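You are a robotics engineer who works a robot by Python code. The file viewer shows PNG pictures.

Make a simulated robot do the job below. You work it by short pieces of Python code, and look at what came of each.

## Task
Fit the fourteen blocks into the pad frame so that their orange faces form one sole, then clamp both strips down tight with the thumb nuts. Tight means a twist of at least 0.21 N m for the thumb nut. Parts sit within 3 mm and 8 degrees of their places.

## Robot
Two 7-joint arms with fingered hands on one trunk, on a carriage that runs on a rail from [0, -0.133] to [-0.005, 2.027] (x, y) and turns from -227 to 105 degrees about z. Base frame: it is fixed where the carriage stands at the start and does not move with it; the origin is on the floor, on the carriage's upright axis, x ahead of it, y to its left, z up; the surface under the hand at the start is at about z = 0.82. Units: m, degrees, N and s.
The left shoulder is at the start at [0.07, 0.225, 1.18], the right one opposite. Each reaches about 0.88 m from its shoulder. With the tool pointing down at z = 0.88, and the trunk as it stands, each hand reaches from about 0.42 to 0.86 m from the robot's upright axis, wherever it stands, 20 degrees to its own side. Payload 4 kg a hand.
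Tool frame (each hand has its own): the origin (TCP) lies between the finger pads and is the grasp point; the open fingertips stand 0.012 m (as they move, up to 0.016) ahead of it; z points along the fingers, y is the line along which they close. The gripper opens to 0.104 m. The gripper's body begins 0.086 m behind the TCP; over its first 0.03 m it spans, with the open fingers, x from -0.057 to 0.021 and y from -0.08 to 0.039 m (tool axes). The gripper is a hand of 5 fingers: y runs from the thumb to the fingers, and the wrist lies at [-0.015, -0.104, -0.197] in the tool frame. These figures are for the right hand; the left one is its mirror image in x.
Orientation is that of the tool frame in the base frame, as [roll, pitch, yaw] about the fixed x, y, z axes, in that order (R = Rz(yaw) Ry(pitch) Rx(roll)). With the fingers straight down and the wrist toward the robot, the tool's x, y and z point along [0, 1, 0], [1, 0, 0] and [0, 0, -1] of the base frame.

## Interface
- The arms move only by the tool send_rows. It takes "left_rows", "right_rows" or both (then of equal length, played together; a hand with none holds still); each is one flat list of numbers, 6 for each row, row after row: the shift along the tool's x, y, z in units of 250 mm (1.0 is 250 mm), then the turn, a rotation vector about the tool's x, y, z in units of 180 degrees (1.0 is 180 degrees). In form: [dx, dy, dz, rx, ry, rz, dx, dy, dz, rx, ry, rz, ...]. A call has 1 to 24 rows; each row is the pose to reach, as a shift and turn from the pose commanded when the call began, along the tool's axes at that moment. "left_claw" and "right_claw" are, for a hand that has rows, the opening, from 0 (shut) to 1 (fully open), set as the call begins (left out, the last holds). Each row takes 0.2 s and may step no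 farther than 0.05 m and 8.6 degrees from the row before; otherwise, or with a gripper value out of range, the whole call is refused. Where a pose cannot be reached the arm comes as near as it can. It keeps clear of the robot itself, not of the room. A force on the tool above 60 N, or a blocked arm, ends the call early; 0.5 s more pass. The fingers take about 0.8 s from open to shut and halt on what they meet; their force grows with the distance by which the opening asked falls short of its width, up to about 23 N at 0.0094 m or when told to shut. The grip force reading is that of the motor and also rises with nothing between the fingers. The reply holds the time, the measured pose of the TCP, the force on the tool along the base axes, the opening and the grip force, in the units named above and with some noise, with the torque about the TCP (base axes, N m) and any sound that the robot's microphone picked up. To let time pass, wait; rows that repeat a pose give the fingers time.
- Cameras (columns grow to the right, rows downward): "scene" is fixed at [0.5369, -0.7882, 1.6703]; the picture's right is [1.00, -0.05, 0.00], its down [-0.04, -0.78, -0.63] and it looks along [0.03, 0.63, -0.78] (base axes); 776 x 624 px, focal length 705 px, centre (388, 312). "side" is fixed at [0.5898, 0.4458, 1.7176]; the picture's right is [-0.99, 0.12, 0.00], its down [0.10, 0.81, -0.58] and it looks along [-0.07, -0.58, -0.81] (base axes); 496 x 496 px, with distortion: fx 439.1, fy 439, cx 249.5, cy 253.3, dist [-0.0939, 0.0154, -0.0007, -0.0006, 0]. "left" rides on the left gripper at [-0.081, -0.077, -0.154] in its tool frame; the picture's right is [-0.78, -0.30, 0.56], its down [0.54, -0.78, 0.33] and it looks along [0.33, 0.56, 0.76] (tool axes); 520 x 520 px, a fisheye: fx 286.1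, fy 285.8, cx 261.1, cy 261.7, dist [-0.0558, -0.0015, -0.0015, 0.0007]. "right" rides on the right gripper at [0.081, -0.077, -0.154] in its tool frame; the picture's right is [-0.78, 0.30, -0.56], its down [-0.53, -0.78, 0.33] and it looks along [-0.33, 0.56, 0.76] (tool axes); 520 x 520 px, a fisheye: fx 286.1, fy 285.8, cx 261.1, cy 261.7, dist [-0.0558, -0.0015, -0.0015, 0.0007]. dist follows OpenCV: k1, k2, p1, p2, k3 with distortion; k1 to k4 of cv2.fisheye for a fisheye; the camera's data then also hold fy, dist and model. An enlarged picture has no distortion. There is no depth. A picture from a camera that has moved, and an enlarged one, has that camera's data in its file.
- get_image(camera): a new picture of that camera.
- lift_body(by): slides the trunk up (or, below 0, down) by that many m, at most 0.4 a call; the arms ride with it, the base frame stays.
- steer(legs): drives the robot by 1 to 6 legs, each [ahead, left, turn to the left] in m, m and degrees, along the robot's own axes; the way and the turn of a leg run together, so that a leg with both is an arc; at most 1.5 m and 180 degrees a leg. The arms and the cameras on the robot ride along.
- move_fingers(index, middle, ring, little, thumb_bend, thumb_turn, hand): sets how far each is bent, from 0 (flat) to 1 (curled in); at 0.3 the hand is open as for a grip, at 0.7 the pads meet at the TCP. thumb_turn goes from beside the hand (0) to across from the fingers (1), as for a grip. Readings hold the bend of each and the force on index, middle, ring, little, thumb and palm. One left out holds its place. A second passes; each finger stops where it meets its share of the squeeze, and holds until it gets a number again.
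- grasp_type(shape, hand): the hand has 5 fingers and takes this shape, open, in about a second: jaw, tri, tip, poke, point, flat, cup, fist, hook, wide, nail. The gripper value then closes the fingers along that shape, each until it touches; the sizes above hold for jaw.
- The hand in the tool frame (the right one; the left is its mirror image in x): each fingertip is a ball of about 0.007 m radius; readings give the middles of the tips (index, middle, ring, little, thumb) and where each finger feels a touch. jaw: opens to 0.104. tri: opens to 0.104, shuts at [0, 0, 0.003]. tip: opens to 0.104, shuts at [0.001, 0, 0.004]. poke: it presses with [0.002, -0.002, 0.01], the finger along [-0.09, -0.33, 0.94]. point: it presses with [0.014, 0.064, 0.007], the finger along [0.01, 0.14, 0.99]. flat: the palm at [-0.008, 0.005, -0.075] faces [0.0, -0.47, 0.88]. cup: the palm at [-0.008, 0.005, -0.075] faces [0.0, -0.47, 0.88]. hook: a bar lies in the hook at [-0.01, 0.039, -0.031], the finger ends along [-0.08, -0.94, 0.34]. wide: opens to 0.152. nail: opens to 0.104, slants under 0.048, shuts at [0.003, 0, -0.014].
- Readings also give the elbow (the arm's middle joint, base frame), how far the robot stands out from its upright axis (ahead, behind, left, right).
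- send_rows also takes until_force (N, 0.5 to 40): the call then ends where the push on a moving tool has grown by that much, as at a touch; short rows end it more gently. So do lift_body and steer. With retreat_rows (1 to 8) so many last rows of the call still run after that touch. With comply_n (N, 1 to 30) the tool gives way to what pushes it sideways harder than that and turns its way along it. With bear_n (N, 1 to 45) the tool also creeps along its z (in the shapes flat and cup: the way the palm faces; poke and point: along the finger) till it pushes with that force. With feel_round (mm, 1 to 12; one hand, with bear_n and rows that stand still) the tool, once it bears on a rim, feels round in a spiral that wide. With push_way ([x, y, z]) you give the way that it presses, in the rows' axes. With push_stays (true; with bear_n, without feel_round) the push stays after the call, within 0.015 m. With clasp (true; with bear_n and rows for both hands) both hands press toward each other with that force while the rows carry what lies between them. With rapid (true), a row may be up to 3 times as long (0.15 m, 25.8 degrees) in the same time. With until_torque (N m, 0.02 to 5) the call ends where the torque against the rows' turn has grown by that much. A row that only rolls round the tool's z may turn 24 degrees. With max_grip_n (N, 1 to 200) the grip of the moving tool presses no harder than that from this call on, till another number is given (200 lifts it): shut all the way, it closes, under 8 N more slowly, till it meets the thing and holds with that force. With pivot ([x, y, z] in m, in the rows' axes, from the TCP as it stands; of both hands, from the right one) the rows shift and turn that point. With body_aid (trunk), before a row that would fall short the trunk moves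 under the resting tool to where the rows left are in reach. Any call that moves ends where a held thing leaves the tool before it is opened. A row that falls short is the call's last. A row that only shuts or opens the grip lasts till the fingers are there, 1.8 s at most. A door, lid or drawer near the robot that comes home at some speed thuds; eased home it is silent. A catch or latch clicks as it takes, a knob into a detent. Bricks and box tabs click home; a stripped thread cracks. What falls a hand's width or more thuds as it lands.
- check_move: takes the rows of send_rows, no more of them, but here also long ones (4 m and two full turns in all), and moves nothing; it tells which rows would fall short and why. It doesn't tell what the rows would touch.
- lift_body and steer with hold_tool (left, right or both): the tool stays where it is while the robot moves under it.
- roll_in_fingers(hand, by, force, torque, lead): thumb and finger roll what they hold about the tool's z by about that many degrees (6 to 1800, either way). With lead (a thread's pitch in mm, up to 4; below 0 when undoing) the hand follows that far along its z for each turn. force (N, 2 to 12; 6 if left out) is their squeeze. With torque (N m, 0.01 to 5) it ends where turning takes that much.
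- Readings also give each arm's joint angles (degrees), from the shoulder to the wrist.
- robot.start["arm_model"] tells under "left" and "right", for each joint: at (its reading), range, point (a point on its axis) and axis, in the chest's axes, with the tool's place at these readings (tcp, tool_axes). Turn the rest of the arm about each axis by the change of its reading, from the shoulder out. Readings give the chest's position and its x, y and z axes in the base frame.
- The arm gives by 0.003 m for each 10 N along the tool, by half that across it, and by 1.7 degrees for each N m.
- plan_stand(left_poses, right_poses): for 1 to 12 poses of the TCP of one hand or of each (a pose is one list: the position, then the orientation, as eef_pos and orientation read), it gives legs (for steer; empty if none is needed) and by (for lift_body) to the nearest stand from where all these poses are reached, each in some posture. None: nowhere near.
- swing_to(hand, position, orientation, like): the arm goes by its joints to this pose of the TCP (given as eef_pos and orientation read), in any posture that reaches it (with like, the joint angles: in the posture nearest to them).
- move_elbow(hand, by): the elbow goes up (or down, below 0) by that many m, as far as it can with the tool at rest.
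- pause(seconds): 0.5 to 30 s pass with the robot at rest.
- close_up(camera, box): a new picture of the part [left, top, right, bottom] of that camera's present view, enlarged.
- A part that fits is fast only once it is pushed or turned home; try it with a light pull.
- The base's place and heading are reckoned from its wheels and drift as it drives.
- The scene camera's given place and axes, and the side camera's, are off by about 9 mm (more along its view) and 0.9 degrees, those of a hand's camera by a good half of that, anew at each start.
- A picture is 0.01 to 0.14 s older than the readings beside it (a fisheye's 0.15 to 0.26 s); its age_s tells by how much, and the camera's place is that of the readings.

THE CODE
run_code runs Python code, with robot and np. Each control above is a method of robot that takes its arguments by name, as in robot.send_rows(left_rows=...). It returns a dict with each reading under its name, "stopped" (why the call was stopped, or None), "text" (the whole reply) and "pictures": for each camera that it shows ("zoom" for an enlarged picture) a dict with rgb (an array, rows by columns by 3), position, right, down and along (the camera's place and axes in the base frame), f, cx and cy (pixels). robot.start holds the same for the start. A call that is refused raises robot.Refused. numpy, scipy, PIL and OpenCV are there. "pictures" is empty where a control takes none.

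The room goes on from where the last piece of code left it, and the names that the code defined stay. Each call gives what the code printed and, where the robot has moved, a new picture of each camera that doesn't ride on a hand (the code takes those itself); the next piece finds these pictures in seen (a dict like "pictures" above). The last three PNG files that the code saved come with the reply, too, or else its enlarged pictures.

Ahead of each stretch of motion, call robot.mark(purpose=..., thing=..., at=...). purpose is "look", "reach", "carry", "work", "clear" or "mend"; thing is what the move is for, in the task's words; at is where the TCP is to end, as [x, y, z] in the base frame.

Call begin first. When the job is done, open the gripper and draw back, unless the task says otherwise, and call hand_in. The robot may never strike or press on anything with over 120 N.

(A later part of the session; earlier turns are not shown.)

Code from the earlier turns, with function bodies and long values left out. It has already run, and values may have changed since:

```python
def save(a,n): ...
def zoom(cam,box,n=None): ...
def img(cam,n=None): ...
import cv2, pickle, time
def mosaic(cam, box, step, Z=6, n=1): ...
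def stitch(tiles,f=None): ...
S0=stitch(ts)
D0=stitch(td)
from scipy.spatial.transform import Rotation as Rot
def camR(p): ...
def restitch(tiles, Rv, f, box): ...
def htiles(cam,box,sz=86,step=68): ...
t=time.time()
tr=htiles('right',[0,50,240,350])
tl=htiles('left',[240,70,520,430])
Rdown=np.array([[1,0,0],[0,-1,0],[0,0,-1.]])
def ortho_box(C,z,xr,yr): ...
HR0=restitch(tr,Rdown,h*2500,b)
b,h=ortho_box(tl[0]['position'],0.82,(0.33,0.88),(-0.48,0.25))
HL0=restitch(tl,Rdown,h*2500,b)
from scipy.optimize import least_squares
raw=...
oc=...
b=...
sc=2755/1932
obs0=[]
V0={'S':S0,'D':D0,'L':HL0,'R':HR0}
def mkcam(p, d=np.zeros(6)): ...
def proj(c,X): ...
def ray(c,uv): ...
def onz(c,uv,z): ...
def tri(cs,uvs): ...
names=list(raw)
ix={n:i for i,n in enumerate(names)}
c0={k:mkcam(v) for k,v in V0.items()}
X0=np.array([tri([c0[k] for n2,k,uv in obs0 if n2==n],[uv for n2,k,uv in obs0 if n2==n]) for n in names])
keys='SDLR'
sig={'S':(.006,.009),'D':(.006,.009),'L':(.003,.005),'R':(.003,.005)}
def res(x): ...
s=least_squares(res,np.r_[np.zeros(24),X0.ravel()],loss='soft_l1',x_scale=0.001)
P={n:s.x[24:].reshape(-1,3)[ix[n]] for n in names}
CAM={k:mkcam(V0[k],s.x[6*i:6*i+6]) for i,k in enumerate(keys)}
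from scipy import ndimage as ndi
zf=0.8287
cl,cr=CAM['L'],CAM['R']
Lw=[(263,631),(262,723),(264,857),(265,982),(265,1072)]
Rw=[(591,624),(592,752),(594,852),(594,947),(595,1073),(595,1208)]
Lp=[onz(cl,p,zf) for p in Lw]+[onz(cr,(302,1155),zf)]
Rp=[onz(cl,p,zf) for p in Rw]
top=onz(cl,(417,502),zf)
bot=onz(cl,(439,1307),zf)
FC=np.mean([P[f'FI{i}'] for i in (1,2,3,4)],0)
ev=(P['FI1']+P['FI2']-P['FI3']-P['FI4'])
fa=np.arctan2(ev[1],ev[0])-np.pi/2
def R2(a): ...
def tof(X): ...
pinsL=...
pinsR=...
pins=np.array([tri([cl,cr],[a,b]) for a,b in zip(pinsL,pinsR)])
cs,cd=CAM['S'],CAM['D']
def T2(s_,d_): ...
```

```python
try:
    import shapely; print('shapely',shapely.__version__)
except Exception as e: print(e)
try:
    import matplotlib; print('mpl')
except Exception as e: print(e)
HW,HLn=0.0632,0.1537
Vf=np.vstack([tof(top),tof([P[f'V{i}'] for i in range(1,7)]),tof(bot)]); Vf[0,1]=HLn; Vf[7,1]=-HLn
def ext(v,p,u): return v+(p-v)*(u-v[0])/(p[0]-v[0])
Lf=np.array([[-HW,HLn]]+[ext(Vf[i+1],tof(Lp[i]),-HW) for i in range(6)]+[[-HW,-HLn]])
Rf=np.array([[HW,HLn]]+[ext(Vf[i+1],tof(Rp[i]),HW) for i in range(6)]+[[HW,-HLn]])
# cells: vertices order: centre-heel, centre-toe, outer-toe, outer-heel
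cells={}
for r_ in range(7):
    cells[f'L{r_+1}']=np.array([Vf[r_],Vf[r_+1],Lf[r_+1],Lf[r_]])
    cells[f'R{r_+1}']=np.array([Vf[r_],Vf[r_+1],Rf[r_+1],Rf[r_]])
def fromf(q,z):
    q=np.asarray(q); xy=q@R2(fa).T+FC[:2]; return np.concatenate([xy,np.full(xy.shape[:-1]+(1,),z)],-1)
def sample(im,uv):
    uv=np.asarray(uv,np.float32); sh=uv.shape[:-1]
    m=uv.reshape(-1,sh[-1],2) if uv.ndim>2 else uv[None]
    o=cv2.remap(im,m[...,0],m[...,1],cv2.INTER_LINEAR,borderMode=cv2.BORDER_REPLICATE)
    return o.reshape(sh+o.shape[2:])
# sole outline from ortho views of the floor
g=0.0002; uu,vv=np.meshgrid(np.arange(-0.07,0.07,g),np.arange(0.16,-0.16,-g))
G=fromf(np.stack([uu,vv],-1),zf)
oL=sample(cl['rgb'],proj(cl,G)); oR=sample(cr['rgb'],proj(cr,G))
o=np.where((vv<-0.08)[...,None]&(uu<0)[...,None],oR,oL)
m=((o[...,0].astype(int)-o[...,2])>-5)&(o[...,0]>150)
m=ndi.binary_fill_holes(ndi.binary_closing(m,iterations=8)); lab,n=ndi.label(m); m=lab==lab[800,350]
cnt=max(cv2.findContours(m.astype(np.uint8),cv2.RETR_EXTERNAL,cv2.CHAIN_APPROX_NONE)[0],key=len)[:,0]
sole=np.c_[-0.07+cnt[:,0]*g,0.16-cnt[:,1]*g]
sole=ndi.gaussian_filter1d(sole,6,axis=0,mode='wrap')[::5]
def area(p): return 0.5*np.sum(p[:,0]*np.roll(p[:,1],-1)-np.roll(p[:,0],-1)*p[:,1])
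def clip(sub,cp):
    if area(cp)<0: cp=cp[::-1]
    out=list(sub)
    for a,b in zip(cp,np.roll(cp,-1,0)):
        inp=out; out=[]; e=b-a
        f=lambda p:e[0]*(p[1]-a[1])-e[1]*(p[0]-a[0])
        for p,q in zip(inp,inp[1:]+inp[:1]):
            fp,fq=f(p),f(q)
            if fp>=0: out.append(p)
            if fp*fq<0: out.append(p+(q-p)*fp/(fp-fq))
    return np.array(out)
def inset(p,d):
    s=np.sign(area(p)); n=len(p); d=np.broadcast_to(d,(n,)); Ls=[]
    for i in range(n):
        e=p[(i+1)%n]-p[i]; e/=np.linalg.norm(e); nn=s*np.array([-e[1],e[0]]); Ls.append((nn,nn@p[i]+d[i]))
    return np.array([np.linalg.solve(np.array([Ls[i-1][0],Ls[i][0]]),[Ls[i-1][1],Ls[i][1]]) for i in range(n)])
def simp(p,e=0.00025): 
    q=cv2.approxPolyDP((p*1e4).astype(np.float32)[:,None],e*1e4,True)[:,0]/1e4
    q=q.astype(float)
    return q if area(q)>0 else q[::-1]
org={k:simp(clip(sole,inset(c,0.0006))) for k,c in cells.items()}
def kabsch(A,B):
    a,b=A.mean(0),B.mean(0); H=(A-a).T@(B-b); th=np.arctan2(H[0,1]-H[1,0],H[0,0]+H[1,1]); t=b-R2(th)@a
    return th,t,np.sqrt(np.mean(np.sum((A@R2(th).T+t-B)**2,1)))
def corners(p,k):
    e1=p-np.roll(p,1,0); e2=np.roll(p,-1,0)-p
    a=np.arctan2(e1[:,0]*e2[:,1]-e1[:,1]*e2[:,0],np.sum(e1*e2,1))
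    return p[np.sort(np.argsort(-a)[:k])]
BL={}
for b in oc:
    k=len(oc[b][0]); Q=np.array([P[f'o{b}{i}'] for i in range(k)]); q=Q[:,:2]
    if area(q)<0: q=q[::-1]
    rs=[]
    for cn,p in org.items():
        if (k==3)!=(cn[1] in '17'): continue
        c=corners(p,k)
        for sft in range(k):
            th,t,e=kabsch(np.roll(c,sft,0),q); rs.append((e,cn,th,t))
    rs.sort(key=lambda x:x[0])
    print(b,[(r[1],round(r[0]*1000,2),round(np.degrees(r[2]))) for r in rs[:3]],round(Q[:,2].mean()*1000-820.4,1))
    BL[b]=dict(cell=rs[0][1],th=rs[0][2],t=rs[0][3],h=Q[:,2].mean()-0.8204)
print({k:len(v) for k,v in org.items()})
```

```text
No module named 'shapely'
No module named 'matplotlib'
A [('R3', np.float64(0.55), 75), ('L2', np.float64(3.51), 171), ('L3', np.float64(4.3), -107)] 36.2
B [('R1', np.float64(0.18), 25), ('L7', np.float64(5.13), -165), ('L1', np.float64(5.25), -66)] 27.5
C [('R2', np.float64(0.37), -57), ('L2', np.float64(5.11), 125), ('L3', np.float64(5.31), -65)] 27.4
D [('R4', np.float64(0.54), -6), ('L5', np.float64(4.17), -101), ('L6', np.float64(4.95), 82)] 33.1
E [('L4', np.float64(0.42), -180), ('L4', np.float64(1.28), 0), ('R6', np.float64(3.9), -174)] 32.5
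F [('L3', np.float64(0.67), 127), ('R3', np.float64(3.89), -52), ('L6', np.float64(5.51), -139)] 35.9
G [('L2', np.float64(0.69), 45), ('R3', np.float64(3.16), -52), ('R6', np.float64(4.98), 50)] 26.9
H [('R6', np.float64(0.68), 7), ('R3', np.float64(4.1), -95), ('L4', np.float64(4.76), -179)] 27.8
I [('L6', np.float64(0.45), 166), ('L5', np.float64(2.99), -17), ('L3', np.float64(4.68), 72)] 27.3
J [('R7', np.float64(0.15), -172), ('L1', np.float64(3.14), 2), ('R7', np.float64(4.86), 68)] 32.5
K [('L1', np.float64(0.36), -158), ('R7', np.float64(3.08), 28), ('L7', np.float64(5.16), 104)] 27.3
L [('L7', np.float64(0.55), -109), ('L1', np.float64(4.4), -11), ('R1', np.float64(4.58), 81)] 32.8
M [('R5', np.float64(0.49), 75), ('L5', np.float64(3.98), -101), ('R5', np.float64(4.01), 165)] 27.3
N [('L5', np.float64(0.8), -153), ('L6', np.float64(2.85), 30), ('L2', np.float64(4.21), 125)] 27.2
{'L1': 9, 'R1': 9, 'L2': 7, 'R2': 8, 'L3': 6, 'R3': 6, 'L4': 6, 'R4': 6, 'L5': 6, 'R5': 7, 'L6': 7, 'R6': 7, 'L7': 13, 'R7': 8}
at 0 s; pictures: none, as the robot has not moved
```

```python
src=r'''
def profiles(im,uv,nrm,w,tw=2):
    s=np.arange(-w,w+0.01,0.5); tg=np.stack([-nrm[:,1],nrm[:,0]],1); acc=0
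    for k in np.arange(-tw,tw+.1,1.0):
        q=(uv+k*tg)[:,None,:]+s[None,:,None]*nrm[:,None,:]
        acc=acc+cv2.remap(im,q[...,0].astype(np.float32),q[...,1].astype(np.float32),cv2.INTER_LINEAR,borderMode=cv2.BORDER_CONSTANT).astype(np.float32)
    return s,acc/(2*tw+1)
def subpk(g,i):
    lo=hi=i
    while lo>0 and g[lo-1]>0.5*g[i] and g[lo-1]<=g[lo]: lo-=1
    while hi<len(g)-1 and g[hi+1]>0.5*g[i] and g[hi+1]<=g[hi]: hi+=1
    w=g[lo:hi+1]-0.5*g[i]
    return np.sum(w*np.arange(lo,hi+1))/np.sum(w)
def inpoly(p,q):
    x,y=q[...,0],q[...,1]; ins=np.zeros(x.shape,bool)
    for a,b in zip(p,np.roll(p,-1,0)):
        if a[1]==b[1]: continue
        ins^=((a[1]>y)!=(b[1]>y))&(x<(b[0]-a[0])*(y-a[1])/(b[1]-a[1])+a[0])
    return ins
def hits(prisms,X,C):
    # does the ray X->C pass through a prism (poly,z0,z1)?
    d=C-X; d/=np.linalg.norm(d,axis=1,keepdims=True)
    Q=X[:,None,:]+d[:,None,:]*np.arange(0.0006,0.06,0.0008)[None,:,None]
    h=np.zeros(len(X),bool)
    for p,z0,z1 in prisms:
        h|=(inpoly(p,Q[...,:2])&(Q[...,2]>z0+1e-4)&(Q[...,2]<z1-1e-4)).any(1)
    return h
ZB=0.018
def bverts(m):
    k=len(m['org']); z=lambda p,v:np.c_[p,np.full(len(p),v)]
    return np.vstack([z(m['blk'],0),z(m['blk'],ZB),z(m['org'],ZB),z(m['org'],m['h'])])
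def bedges(m,Cl,ds=0.002):
    # visible edge samples: (i,j,t,type,inside point)
    V=bverts(m); k=len(m['org']); E=[]
    def faces(p): 
        e=np.roll(p,-1,0)-p; n=np.c_[e[:,1],-e[:,0]]; n/=np.linalg.norm(n,axis=1,keepdims=True)
        d=Cl[:2]-p; return n,np.sum(n*d,1)/np.linalg.norm(np.c_[d,np.full(len(p),Cl[2])],axis=1)
    nb,fb=faces(m['blk']); no,fo=faces(m['org'])
    for i in range(4):
        j=(i+1)%4; inn=np.r_[-nb[i],0]
        if fb[i]>0.03: E.append((i,j,'bs',np.array([0,0,1.])))
        elif fb[i]<-0.02: E.append((4+i,4+j,'bs',inn))
        if fb[i]*fb[i-1]<0: E.append((i,4+i,'bs',np.r_[(m['blk'].mean(0)-m['blk'][i])*30,0]))
    for i in range(k):
        j=(i+1)%k; inn=np.r_[-no[i],0]
        if fo[i]>0.12: E.append((8+k+i,8+k+j,'ot',inn))
        if fo[i]>0.03: E.append((8+i,8+j,'os',np.array([0,0,1.])))
        elif fo[i]<-0.02: E.append((8+k+i,8+k+j,'os',inn))
        if fo[i]*fo[i-1]<0 and min(abs(fo[i]),abs(fo[i-1]))>0.03: E.append((8+i,8+k+i,'os',np.r_[(m['org'].mean(0)-m['org'][i])*30,0]))
    I,J,T,Y,N=[],[],[],[],[]
    for i,j,ty,inn in E:
        L=np.linalg.norm(V[i]-V[j]); n=int((L-0.002)/ds)
        if n<1: continue
        for t in (0.001+(np.arange(n)+.5)*(L-0.002)/n)/L: I.append(i);J.append(j);T.append(t);Y.append(ty);N.append(inn)
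    I,J,T,Y,N=map(np.array,(I,J,T,Y,N))
    X=V[I]+(V[J]-V[I])*T[:,None]
    ok=np.ones(len(X),bool)
    bs=Y=='bs'; ok[bs]=~hits([(inset(m['org'],-0.0002),ZB+0.0002,m['h']+0.0004)],X[bs],Cl) if True else True
    return I[ok],J[ok],T[ok],Y[ok],N[ok]
def xf(T,X): return np.asarray(X)@T[:3,:3].T+T[:3,3]
def findedges(c,m,T,wmm,types=('os','ot','bs'),mask=None):
    Cl=xf(np.linalg.inv(T),c['C']); I,J,t,Y,N=bedges(m,Cl); V=bverts(m)
    X=V[I]+(V[J]-V[I])*t[:,None]; Xw=xf(T,X)
    uv=proj(c,Xw); tg=proj(c,xf(T,V[J]))-proj(c,xf(T,V[I])); tg/=np.linalg.norm(tg,axis=1,keepdims=True)
    nr=np.c_[-tg[:,1],tg[:,0]]; ins=proj(c,xf(T,X+N*0.001))-uv; nr*=-np.sign(np.sum(nr*ins,1))[:,None]
    ppm=c['f']/np.mean((Xw-c['C'])@c['R'][2])/1000
    bl=c.get('blur',1.0); pad=int(6*bl)+2
    w=int(wmm*ppm)+pad//2+2
    s,pr=profiles(c['rgb'],uv,nr,w); pr=ndi.gaussian_filter1d(pr,1.5*bl,axis=1)
    H,W=c['rgb'].shape[:2]; out=[]
    hid=mask(c,Xw) if mask else np.zeros(len(X),bool)
    for a in range(len(X)):
        if hid[a] or Y[a] not in types or not(w<uv[a,0]<W-w and w<uv[a,1]<H-w): continue
        p=pr[a]
        if p.max(1).min()<1: continue
        o=(p[:,0]-p[:,1])/(p.sum(1)+30); iso=(o>0.2)&(p[:,0]>50)
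        if Y[a]=='os': g=-np.gradient(p[:,0]-p[:,1]); thr=1.2/bl
        elif Y[a]=='ot': g=np.abs(np.gradient(p[:,0])); thr=1.0/bl
        else: g=np.gradient(p.mean(1)); thr=1.0/bl
        best=None
        for i in range(pad,len(g)-pad):
            if g[i]>thr and g[i]>=g[i-1] and g[i]>g[i+1]:
                if Y[a]=='os': ok=iso[i-pad] and o[i+pad]<0.15
                elif Y[a]=='ot': ok=iso[i-pad] and iso[i+pad]
                else: ok=p[i-pad].max()<85 and np.ptp(p[i-pad])<22 and not iso[i+pad] and p[i+pad].max()-p[i-pad].max()>18
                if ok:
                    sc_=g[i]/(1+(s[i]/(wmm*ppm))**2*2)
                    if best is None or sc_>best[0]: best=(sc_,i)
        if best: out.append((a,s[0]+0.5*subpk(g,best[1])))
    if not out: return None
    a=np.array([o[0] for o in out]); d=np.array([o[1] for o in out])
    return dict(c=c,I=I[a],J=J[a],t=t[a],Y=Y[a],q=uv[a]+nr[a]*d[:,None],n=nr[a],ppm=ppm,tot=len(X))
def eres(e,V,T,c=None):
    X=V[e['I']]+(V[e['J']]-V[e['I']])*e['t'][:,None]
    return np.sum((proj(c or e['c'],xf(T,X))-e['q'])*e['n'],1)/e['ppm']
def mkT(p,R): T=np.eye(4); T[:3,:3]=R; T[:3,3]=p; return T
def Rz(a): return Rot.from_euler('z',a).as_matrix()
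def dT(T,x,c0):
    # shift x[:3] and turn x[3:] (world axes) about the local point c0
    p=xf(T,c0); R=Rot.from_rotvec(x[3:6]).as_matrix()
    return mkT(p+x[:3]-R@p,R)@T
def fitpose(m,T,cams,ws=(3,1.5,0.8,0.6),sig=(.003,.003,.003,.1,.1,.2),types=('os','ot','bs'),mask=None):
    V=bverts(m); c0=np.r_[m['org'].mean(0),m['h']]; x=np.zeros(6); sig=np.array(sig)
    for w in ws:
        es=[findedges(c,m,dT(T,x,c0),w,types,mask) for c in cams]; es2=[e for e in es if e]
        f=lambda x:np.concatenate([eres(e,V,dT(T,x,c0))/(0.2*e['c'].get('wt',1)) for e in es2]+[x/sig])
        s=least_squares(f,x,loss='cauchy',f_scale=max(1,w*1.5),x_scale=[.001]*3+[.02]*3); x=s.x
    T2=dT(T,x,c0); cov=np.linalg.inv(s.jac.T@s.jac)
    info=[(len(e['t']),e['tot'],round(float(np.median(np.abs(eres(e,V,T2)))),2)) if e else None for e in es]
    return T2,dict(x=x,info=info,sd=np.sqrt(np.diag(cov)),es=es)
def drawm(im,c,m,T,col=(0,255,0),off=(0,0),k=1):
    I,J,t,Y,N=bedges(m,xf(np.linalg.inv(T),c['C']),0.001); V=bverts(m)
    for u in (proj(c,xf(T,V[I]+(V[J]-V[I])*t[:,None]))-off)*k: cv2.circle(im,(int(round(u[0]*16)),int(round(u[1]*16))),12,col,-1,cv2.LINE_AA,4)
def crop(c,X,r=0.05,size=420,draw=()):
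    u=proj(c,X); ppm=c['f']/((X-c['C'])@c['R'][2]); k=size/(2*r*ppm); off=u-r*ppm
    im=cv2.warpAffine(c['rgb'],np.array([[k,0,-off[0]*k],[0,k,-off[1]*k]]),(size,size),flags=cv2.INTER_CUBIC)
    for d in draw: drawm(im,c,d[0],d[1],d[2] if len(d)>2 else (0,255,0),off,k)
    return im
'''
exec(src)
# refine the cell lines on the floor
CAM['R']['blur']=2.0; CAM['R']['wt']=2.5; CAM['L']['wt']=1.5; CAM['L']['blur']=1.2
def ridge(c,a,b):
    t=np.linspace(.12,.85,25); X=fromf(a+(b-a)*t[:,None],zf); uv=proj(c,X); tg=uv[-1]-uv[0]; tg/=np.linalg.norm(tg)
    n=np.tile([-tg[1],tg[0]],(25,1)); s,pr=profiles(c['rgb'],uv,n,9); out=[]
    for k in range(25):
        p=ndi.gaussian_filter1d(pr[k,:,2],1.5); bg=min(p[:4].mean(),p[-4:].mean()); g=bg-p; i=np.argmax(g)
        if bg>70 and g[i]>0.3*bg and abs(p[:4].mean()-p[-4:].mean())<15: out.append(tof(onz(c,uv[k]+n[k]*(s[0]+.5*subpk(g,i)),zf)))
    return np.array(out).reshape(-1,2)
segs=[('V',i,'V',i+1) for i in range(7)]+[('V',i,'L',i) for i in range(1,7)]+[('V',i,'R',i) for i in range(1,7)]
D_={'V':Vf,'L':Lf,'R':Rf}
pts=[np.vstack([ridge(c,D_[a][i],D_[b][j]) for c in (cl,cr)]) for a,i,b,j in segs]
def unp(x):
    V=Vf.copy(); L=Lf.copy(); R=Rf.copy(); V[:,0]+=x[:8]; V[1:7,1]+=x[8:14]; L[1:7,1]+=x[14:20]; R[1:7,1]+=x[20:26]; return {'V':V,'L':L,'R':R}
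def f(x):
    D=unp(x); r=[]
    for (a,i,b,j),p in zip(segs,pts):
        e=D[b][j]-D[a][i]; e/=np.linalg.norm(e); r.append((p-D[a][i])@[-e[1],e[0]]*1e4)
    return np.concatenate(r)
s=least_squares(f,np.zeros(26),loss='cauchy',x_scale=1e-4); print(np.round(s.x*1000,2),np.median(abs(s.fun)),[len(p) for p in pts])
D_=unp(s.x); Vf,Lf,Rf=D_['V'],D_['L'],D_['R']
for r_ in range(7):
    cells[f'L{r_+1}']=np.array([Vf[r_],Vf[r_+1],Lf[r_+1],Lf[r_]])
    cells[f'R{r_+1}']=np.array([Vf[r_],Vf[r_+1],Rf[r_+1],Rf[r_]])
ccw=lambda p:p if area(p)>0 else p[::-1]
ZT=0.8204; M={}; TB={}
for b,d in BL.items():
    cn=d['cell']; M[cn]=dict(blk=inset(ccw(cells[cn]),0.0005),org=simp(clip(sole,inset(cells[cn],0.0005)),0.0004),h=d['h'],name=b)
    T=mkT(np.r_[d['t'],ZT],Rz(d['th']))
    TB[cn],inf=fitpose(M[cn],T,[CAM[k] for k in 'SDL'],sig=(.003,.003,.001,.002,.002,.2))
    print(cn,len(M[cn]['org']),np.round(inf['x']*[1000,1000,1000,57,57,57],2),inf['info'])
cen=lambda cn:np.r_[M[cn]['blk'].mean(0),0.015]
for k in 'SD':
    ims=[crop(CAM[k],xf(TB[cn],cen(cn)),draw=[(M[cn],TB[cn])],size=380) for cn in sorted(M)]+[np.zeros((380,380,3),np.uint8)]
    save(np.vstack([np.hstack(ims[i*5:i*5+5]) for i in range(3)]),f'fit{k}.png')
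```

```text
[-0.61 -0.11 -0.48  0.01 -0.19 -0.13 -0.48 -0.38  0.22  0.03  0.02 -0.08
 -0.03 -0.07  0.05 -0.03  0.12 -0.13  0.08 -0.03 -0.01 -0.38 -0.32 -0.02
  0.14 -0.39] 0.1889346236925921 [40, 50, 50, 50, 50, 50, 50, 39, 39, 49, 46, 50, 40, 35, 45, 46, 50, 46, 48]
R3 5 [-0.62 -0.07  0.29 -0.56 -0.51 -0.07] [(182, 198, 0.12), (106, 111, 0.18), (140, 193, 0.32)]
R1 8 [ 0.11 -0.35  0.47 -1.36  0.78 -0.56] [(183, 183, 0.17), (137, 150, 0.2), (154, 172, 0.16)]
R2 6 [-0.04 -0.17  0.16  0.44  1.04  0.67] [(164, 209, 0.16), (155, 157, 0.25), (180, 187, 0.19)]
R4 5 [-0.04  0.19  0.04 -0.52  0.41  0.07] [(179, 194, 0.17), (219, 223, 0.29), (201, 210, 0.25)]
L4 6 [-0.34 -0.19  0.15 -0.53  0.03 -0.07] [(149, 158, 0.16), (225, 229, 0.15), (173, 202, 0.36)]
L3 6 [-0.   -0.16  0.62  0.87  0.89  0.11] [(171, 192, 0.12), (211, 215, 0.22), (201, 204, 0.38)]
L2 6 [ 0.5   0.33  0.17  0.09 -0.39  0.09] [(181, 183, 0.09), (188, 196, 0.23), (184, 190, 0.39)]
R6 6 [ 0.22 -0.04  0.07 -0.02  0.15 -0.31] [(173, 174, 0.21), (212, 219, 0.36), (199, 217, 0.45)]
L6 6 [-0.08  0.27  0.03 -0.99  0.83 -0.39] [(152, 154, 0.11), (191, 193, 0.2), (178, 198, 0.39)]
R7 7 [-0.41 -0.56  0.33 -1.78 -0.97  0.55] [(174, 177, 0.06), (152, 171, 0.29), (133, 155, 0.29)]
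L1 8 [-0.34  0.35 -0.05  0.04  1.1   0.36] [(155, 168, 0.12), (170, 171, 0.47), (165, 188, 0.29)]
L7 12 [ 0.06 -0.48  0.13 -1.54 -0.89  0.16] [(121, 129, 0.09), (146, 147, 0.21), (142, 149, 0.41)]
R5 7 [-0.17 -0.44 -0.12 -1.23  0.06  0.05] [(233, 242, 0.15), (212, 217, 0.6), (179, 217, 0.28)]
L5 5 [-0.28 -0.11  0.66  0.52  0.54 -0.16] [(187, 213, 0.19), (177, 199, 0.12), (3, 157, 1.19)]
at 0 s; pictures: fitS.png, fitD.png
```

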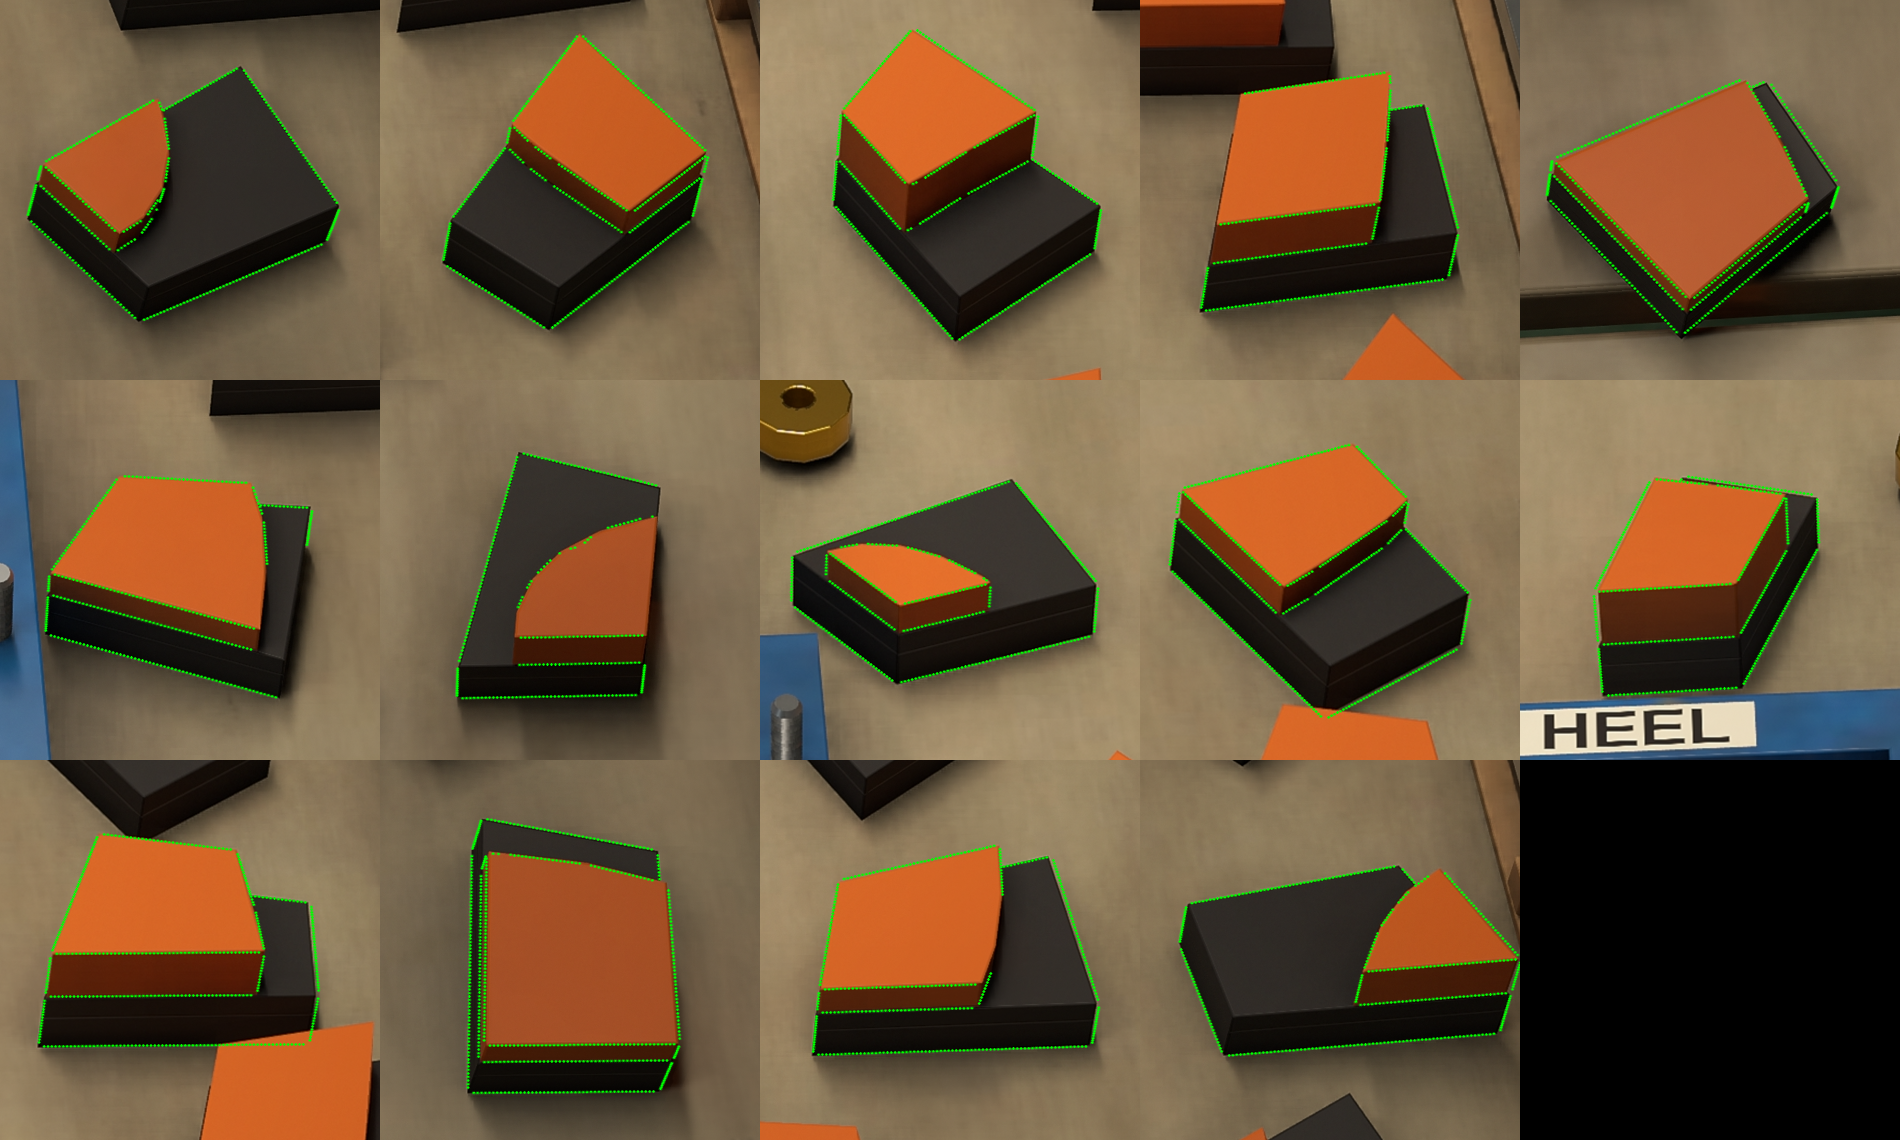

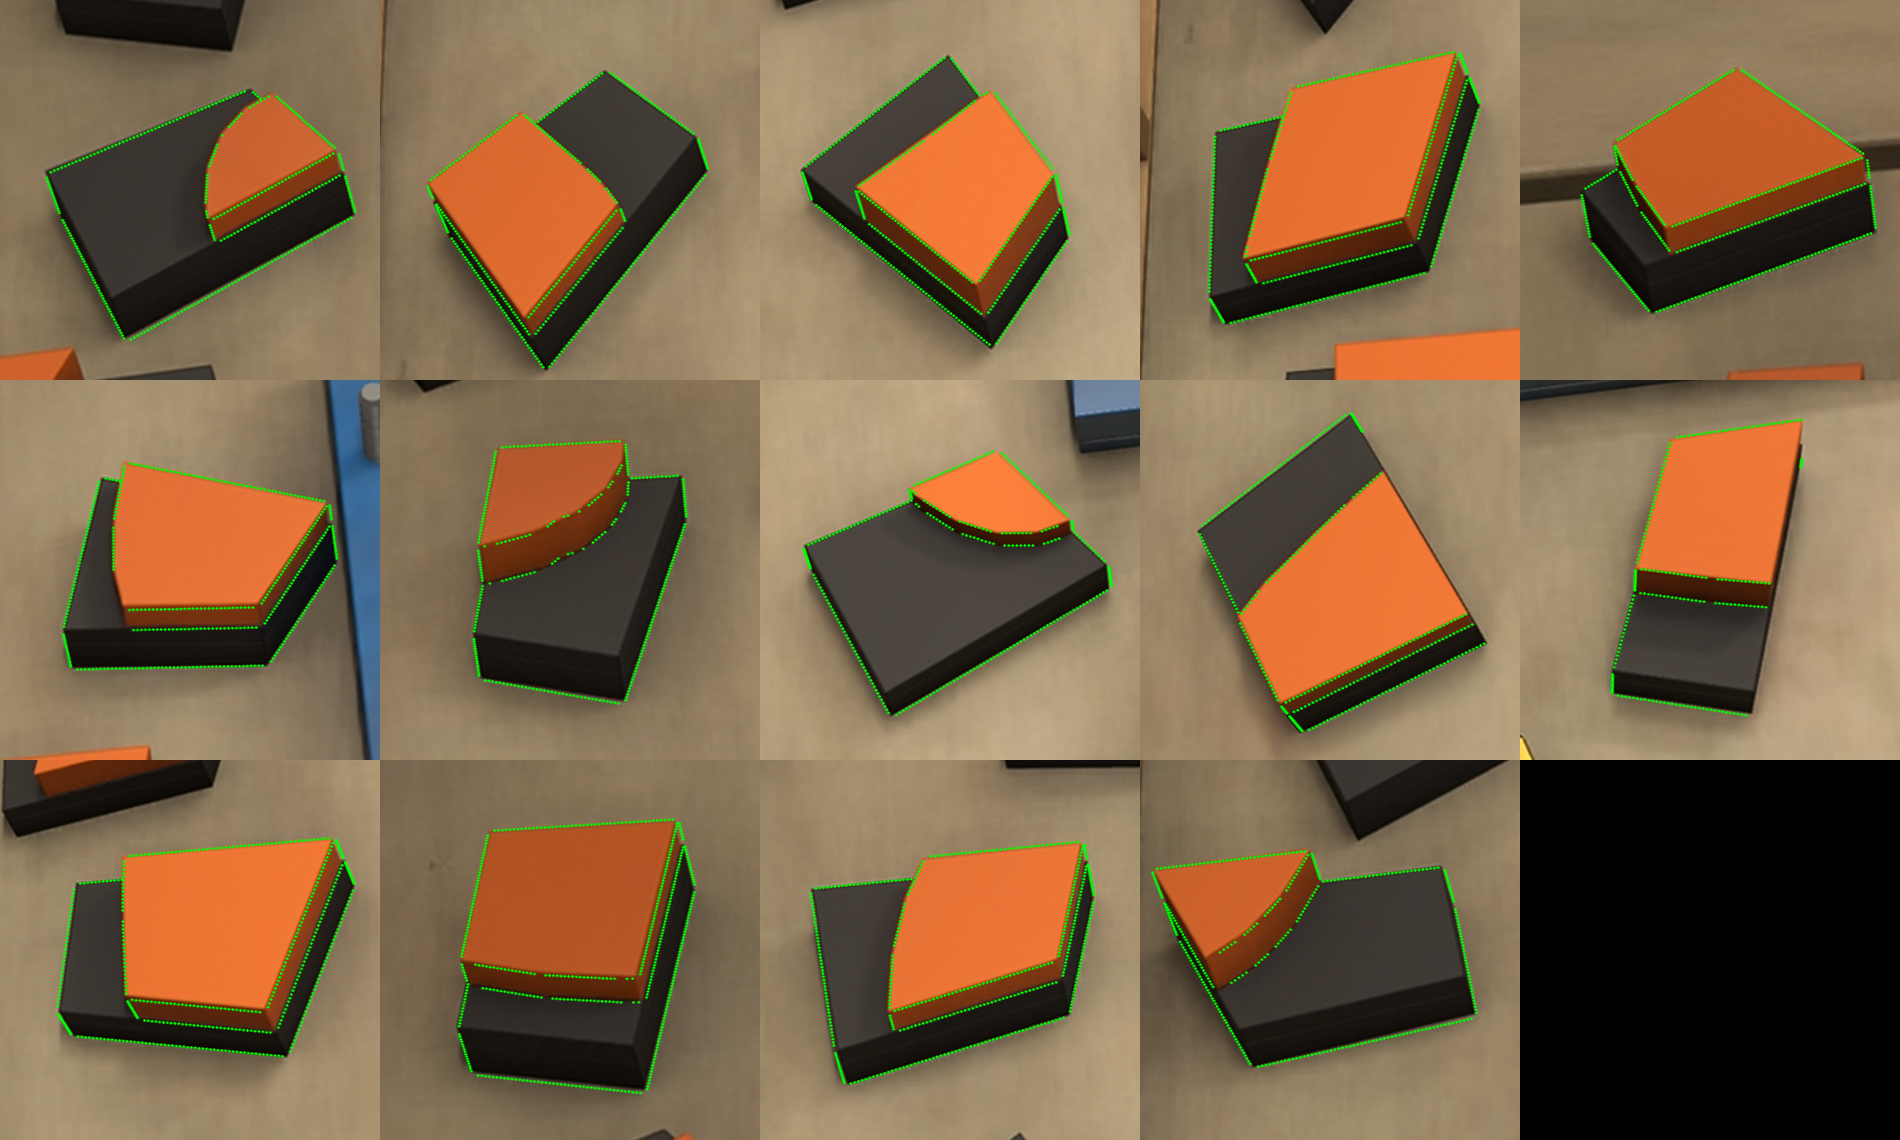

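```python
AM=robot.start['arm_model']
def rotm(a,t):
    K=np.array([[0,-a[2],a[1]],[a[2],0,-a[0]],[-a[1],a[0],0]]); return np.eye(3)+np.sin(t)*K+(1-np.cos(t))*K@K
ARM={}
for h in ('left','right'):
    a=AM[h]; ax=np.array(a['axis']); ax/=np.linalg.norm(ax,axis=1,keepdims=True)
    u,s_,vt=np.linalg.svd(np.array(a['tool_axes']).T)
    ARM[h]=dict(q0=np.radians(a['at']),rng=np.radians(a['range']),pt=np.array(a['point']),ax=ax,tcp=np.array(a['tcp']),R=u@vt)
def fk(h,q):
    A=ARM[h]; R=np.eye(3); t=np.zeros(3); ps=[]; axs=[]
    for i in range(7):
        p=R@A['pt'][i]+t; a=R@A['ax'][i]; ps.append(p); axs.append(a)
        Ri=rotm(a,q[i]-A['q0'][i]); R=Ri@R; t=Ri@(t-p)+p
    p=R@A['tcp']+t; ps=np.array(ps); axs=np.array(axs)
    J=np.vstack([np.cross(axs,p-ps).T,axs.T])
    return p,R@A['R'],J,ps
def ik(h,p,R,q,it=60,cent=0.15):
    A=ARM[h]; lo,hi=A['rng'].T; mid=(lo+hi)/2; q=q.copy()
    for k in range(it):
        pp,RR,J,ps=fk(h,q); e=np.r_[p-pp,0.3*Rot.from_matrix(R@RR.T).as_rotvec()]; J[3:]*=0.3
        Jp=J.T@np.linalg.inv(J@J.T+1e-4*np.eye(6)); dq=Jp@e
        z=-((q-mid)/((hi-lo)/2))**7*cent*(k<it-8); dq+=z-Jp@(J@z)
        dq*=min(1,0.3/np.abs(dq).max()); q=np.clip(q+dq,lo+0.02,hi-0.02)
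    pp,RR,J,ps=fk(h,q); err=np.linalg.norm(np.r_[p-pp,0.3*Rot.from_matrix(R@RR.T).as_rotvec()])
    return q,err,np.degrees(np.minimum(q-lo,hi-q).min()),ps
def Rpsi(psi): return Rz(np.radians(psi))@np.array([[0,1,0],[1,0,0],[0,0,-1.]])
def sweep(h,xy,z,cz,cy=0,head=0):
    Rb=Rz(np.radians(head)); p=Rb.T@(np.array([xy[0],xy[1]-cy,z-cz])); out=[]
    q0=ARM[h]['q0'].copy()
    if h=='left': q0=np.radians([40,45,-30,100,60,-60,30])
    q0,e,mg,_=ik(h,p,Rb.T@Rpsi(30 if h=='right' else -30),q0,80)
    c=30 if h=='right' else -30; lim=[]
    for sg in (-1,1):
        q=q0.copy(); last=None
        for k in range(0,26):
            q,e,mg,ps=ik(h,p,Rb.T@Rpsi(c+sg*10*k),q,25)
            if e>0.001 or mg<3: break
            last=c+sg*10*k
        lim.append(last)
    return lim
for cz in (1.10,1.18,1.28,1.36):
    print(cz,[(xy,sweep('right',xy,0.855,cz)) for xy in [(0.505,0.03),(0.505,-0.24),(0.63,-0.21),(0.76,-0.01),(0.78,-0.21),(0.63,-0.48),(0.85,-0.27)]])
print('table corners',T2((1295,48),(45,1955)),T2((1813,1738),(198,201)),T2((1828,1785),(200,185)),T2((170,88),(1613,1738)),T2((57,1842),(1215,104)))
a=zoom('scene',[560,0,776,300],'a.png'); b_=zoom('side',[0,0,160,320],'b.png'); print(a['f'],a['cx'],a['cy'],b_['f'],b_['cx'],b_['cy'])
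```

```text
1.1 [((0.505, 0.03), [None, None]), ((0.505, -0.24), [-40, 90]), ((0.63, -0.21), [10, 30]), ((0.76, -0.01), [None, None]), ((0.78, -0.21), [None, None]), ((0.63, -0.48), [None, None]), ((0.85, -0.27), [None, None])]
1.18 [((0.505, 0.03), [None, None]), ((0.505, -0.24), [-10, 80]), ((0.63, -0.21), [None, None]), ((0.76, -0.01), [None, None]), ((0.78, -0.21), [None, None]), ((0.63, -0.48), [None, None]), ((0.85, -0.27), [None, None])]
1.28 [((0.505, 0.03), [None, None]), ((0.505, -0.24), [None, None]), ((0.63, -0.21), [None, None]), ((0.76, -0.01), [None, None]), ((0.78, -0.21), [None, None]), ((0.63, -0.48), [None, None]), ((0.85, -0.27), [None, None])]
1.36 [((0.505, 0.03), [None, None]), ((0.505, -0.24), [None, None]), ((0.63, -0.21), [None, None]), ((0.76, -0.01), [None, None]), ((0.78, -0.21), [None, None]), ((0.63, -0.48), [None, None]), ((0.85, -0.27), [None, None])]
table corners [884.8 283.4 820.4] [ 890.4 -488.7  819.8] [ 891.1 -501.7  818. ] [379.1 281.  819.7] [ 384.5 -493.1  819.7]
1466.8 -31.0 649.0 644.0 398.4 394.6
at 0 s; pictures: a.png, b.png
```

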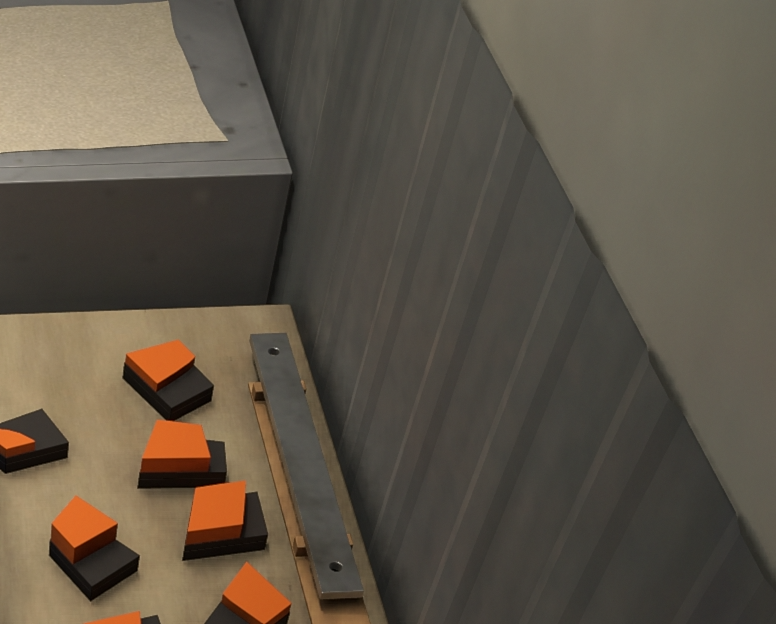

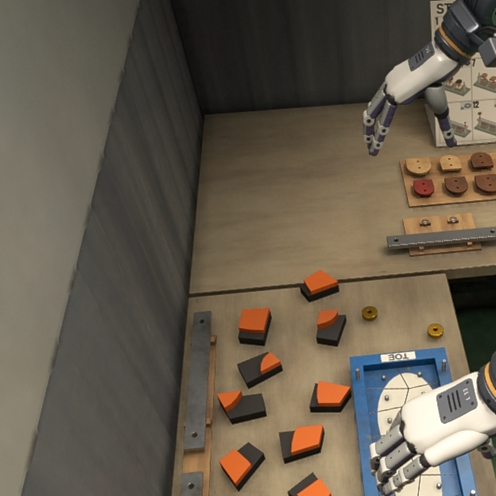

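```python
def ascam(p,base):
    c=dict(CAM[base]); c.update(f=p['f'],cx=p['cx'],cy=p['cy'],rgb=p['rgb']); return c
ca,cb=ascam(a,'S'),ascam(b_,'D')
for uv in [(513,97),(574,208),(648,347),(736,513)]:
    n=np.cross(ray(cb,(141,0)),ray(cb,(24,490))); d=ray(ca,uv); t=n@(cb['C']-ca['C'])/(n@d); print(np.round(ca['C']+t*d,3))
h='right'; q=ARM[h]['q0'].copy()
print(fk(h,q)[:2])
for p in [(0.63,-0.21,-0.325),(0.76,-0.01,-0.325),(0.505,0.03,-0.325)]:
    for psi in (0,30,-60,90):
        q2,e,mg,ps=ik(h,np.array(p),Rpsi(psi),q,200); print(p,psi,np.round(np.degrees(q2)),round(e,4),round(mg),np.round(ps[3],2),np.round(ps[5],2))
```

```text
[ 0.894 -0.013  1.202]
[ 0.891 -0.131  1.208]
[ 0.892 -0.245  1.209]
[ 0.893 -0.356  1.208]
(array([ 0.4632, -0.4195, -0.0204]), array([[ 0.00000000e+00,  9.99999955e-01,  2.99999987e-04],
       [ 1.00000000e+00,  0.00000000e+00,  0.00000000e+00],
       [ 0.00000000e+00,  2.99999987e-04, -9.99999955e-01]]))
(0.63, -0.21, -0.325) 0 [-65. 146.  34.  96.  52. -33.  94.] 0.0608 1 [ 0.34 -0.41  0.11] [ 0.53 -0.25 -0.09]
(0.63, -0.21, -0.325) 30 [-65. 146.  30.  90.  92.  -9.  30.] 0.0437 1 [ 0.34 -0.41  0.11] [ 0.55 -0.29 -0.1 ]
(0.63, -0.21, -0.325) -60 [-65. 146.  45.  89.  74. -72. 133.] 0.1726 1 [ 0.34 -0.4   0.11] [ 0.57 -0.23 -0.03]
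(0.63, -0.21, -0.325) 90 [-65. 146.  41.  65. 163. -53. -97.] 0.1703 1 [ 0.34 -0.4   0.11] [ 0.64 -0.34  0.01]
(0.76, -0.01, -0.325) 0 [-65. 146.  51.  74.  66. -41.  88.] 0.3682 1 [ 0.34 -0.4   0.11] [ 0.62 -0.27  0.03]
(0.76, -0.01, -0.325) 30 [-65. 146.  48.  69.  94. -20.  35.] 0.348 1 [ 0.34 -0.4   0.11] [ 0.63 -0.3   0.03]
(0.76, -0.01, -0.325) -60 [-65. 146.  55.  68.  82. -77. 134.] 0.4648 1 [ 0.34 -0.4   0.11] [ 0.63 -0.29  0.07]
(0.76, -0.01, -0.325) 90 [-65. 146.  53.  48. 163. -52. -85.] 0.418 1 [ 0.34 -0.4   0.11] [ 0.66 -0.38  0.11]
(0.505, 0.03, -0.325) 0 [-65. 146.  56. 117.  47. -69. 123.] 0.2654 1 [ 0.34 -0.4   0.11] [ 0.43 -0.13 -0.02]
(0.505, 0.03, -0.325) 30 [-65. 146.  52. 115.  40. -45.  97.] 0.2113 1 [ 0.34 -0.4   0.11] [ 0.45 -0.14 -0.04]
(0.505, 0.03, -0.325) -60 [-65. 146.  61. 106.  82. -90. 168.] 0.3517 1 [ 0.34 -0.4   0.11] [ 0.49 -0.14  0.02]
(0.505, 0.03, -0.325) 90 [-65. 146.  50.  98. 137. -21. -51.] 0.1983 1 [ 0.34 -0.4   0.11] [ 0.53 -0.19 -0.02]
at 0 s; pictures: none, as the robot has not moved
```

```python
def sweep(h,xy,z,cz,cy=0,head=0,ret=False):
    Rb=Rz(np.radians(head)); p=Rb.T@(np.array([xy[0],xy[1]-cy,z-cz]))
    c=30 if h=='right' else -30; lim=[]
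    sg_=1 if h=='right' else -1
    q0=np.radians([50,35,40*sg_,90,30*sg_,-30,0])
    q0,e,mg,_=ik(h,p,Rb.T@Rpsi(c),q0,80)
    if ret: print(np.round(np.degrees(q0)),e)
    for sg in (-1,1):
        q=q0.copy(); last=None
        for k in range(0,26):
            q,e,mg,ps=ik(h,p,Rb.T@Rpsi(c+sg*10*k),q,25)
            if e>0.001 or mg<2: break
            last=c+sg*10*k
            ql=q
        if ret and last is not None: print(last,np.round(np.degrees(ql)))
        lim.append(last)
    return lim
print(sweep('right',(0.63,-0.21),0.855,1.18,ret=True))
for cz in (1.10,1.18,1.28,1.36):
    print(cz,[(xy,sweep('right',xy,0.855,cz)) for xy in [(0.505,0.03),(0.505,-0.24),(0.63,-0.21),(0.76,-0.01),(0.78,-0.21),(0.63,-0.48),(0.85,-0.27)]])
ST=robot.start
def pose(h,st=None):
    st=st or ST; return mkT(np.array(st[h+'_eef_pos']),Rot.from_euler('xyz',st[h+'_orientation'],degrees=True).as_matrix())
def rowsfor(T0,Ts):
    out=[]
    for T in Ts:
        D=np.linalg.inv(T0)@T; out+=list(D[:3,3]/0.25)+list(Rot.from_matrix(D[:3,:3]).as_rotvec()/np.pi)
    return [float(v) for v in out]
T0=pose('right')
for sg in (1,-1):
    Ts=[mkT([0.63,-0.21,0.9],Rpsi(0))]+[mkT([0.63,-0.21,0.87],Rpsi(sg*k)) for k in range(0,181,15)]
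    r=robot.check_move(right_rows=rowsfor(T0,Ts)); print(r['text']); print({k:v for k,v in r.items() if k!='text'})
```

```text
[ 37.  30. -27.  90.  46. -74.  -6.] 3.8946303768196987e-16
-60 [  46.   16.  -41.   83.    1. -110.   85.]
130 [  75.   16.  -73.   24.  103. -103. -121.]
[-60, 130]
1.1 [((0.505, 0.03), [-100, 230]), ((0.505, -0.24), [-100, 220]), ((0.63, -0.21), [-140, 140]), ((0.76, -0.01), [-40, 50]), ((0.78, -0.21), [-60, 50]), ((0.63, -0.48), [-140, 70]), ((0.85, -0.27), [None, None])]
1.18 [((0.505, 0.03), [-20, 230]), ((0.505, -0.24), [-40, 220]), ((0.63, -0.21), [-60, 130]), ((0.76, -0.01), [-30, 50]), ((0.78, -0.21), [-50, 40]), ((0.63, -0.48), [-130, 70]), ((0.85, -0.27), [None, None])]
1.28 [((0.505, 0.03), [-60, 220]), ((0.505, -0.24), [-120, 210]), ((0.63, -0.21), [-120, 110]), ((0.76, -0.01), [None, None]), ((0.78, -0.21), [None, None]), ((0.63, -0.48), [-120, 50]), ((0.85, -0.27), [None, None])]
1.36 [((0.505, 0.03), [-90, 150]), ((0.505, -0.24), [-160, 200]), ((0.63, -0.21), [-100, 90]), ((0.76, -0.01), [None, None]), ((0.78, -0.21), [None, None]), ((0.63, -0.48), [-100, 30]), ((0.85, -0.27), [None, None])]
right hand would fall short: row 2, 3, 5, 6, 7, 8, 9, 10, 11, 12, 13, 14 (row 2: joint 1, 2 at its end (1 is at the shoulder); short by 0.021 m and 0.0 degrees; no clear posture reaches the last pose from here; it does with the tool turned by [0.0, -30.0, 0.0] degrees about the base axes; with body_aid the robot looks for a place from which the rows are in reach)
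right fingertips at the last pose, as now bent (base frame): [[0.573, -0.216, 0.867], [0.572, -0.199, 0.865], [0.572, -0.182, 0.869], [0.574, -0.167, 0.888], [0.69, -0.211, 0.868]]
{'stopped': None, 'right hand would fall short': 'row 2, 3, 5, 6, 7, 8, 9, 10, 11, 12, 13, 14 (row 2: joint 1, 2 at its end (1 is at the shoulder); short by 0.021 m and 0.0 degrees; no clear posture reaches the last pose from here; it does with the tool turned by [0.0, -30.0, 0.0] degrees about the base axes; with body_aid the robot looks for a place from which the rows are in reach)', 'right fingertips at the last pose, as now bent (base frame)': [[0.573, -0.216, 0.867], [0.572, -0.199, 0.865], [0.572, -0.182, 0.869], [0.574, -0.167, 0.888], [0.69, -0.211, 0.868]], 'pictures': {}}
right hand would fall short: row 2, 3, 4, 5, 6, 7, 8, 9, 10, 11, 12, 13, 14 (row 2: joint 1, 2 at its end (1 is at the shoulder); short by 0.021 m and 0.0 degrees; no clear posture reaches the last pose from here; it does with the tool turned by [0.0, -30.0, 0.0] degrees about the base axes; with body_aid the robot looks for a place from which the rows are in reach)
right fingertips at the last pose, as now bent (base frame): [[0.573, -0.216, 0.867], [0.572, -0.199, 0.865], [0.572, -0.182, 0.869], [0.574, -0.167, 0.888], [0.69, -0.211, 0.868]]
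{'stopped': None, 'right hand would fall short': 'row 2, 3, 4, 5, 6, 7, 8, 9, 10, 11, 12, 13, 14 (row 2: joint 1, 2 at its end (1 is at the shoulder); short by 0.021 m and 0.0 degrees; no clear posture reaches the last pose from here; it does with the tool turned by [0.0, -30.0, 0.0] degrees about the base axes; with body_aid the robot looks for a place from which the rows are in reach)', 'right fingertips at the last pose, as now bent (base frame)': [[0.573, -0.216, 0.867], [0.572, -0.199, 0.865], [0.572, -0.182, 0.869], [0.574, -0.167, 0.888], [0.69, -0.211, 0.868]], 'pictures': {}}
at 0 s; pictures: scene, side
```

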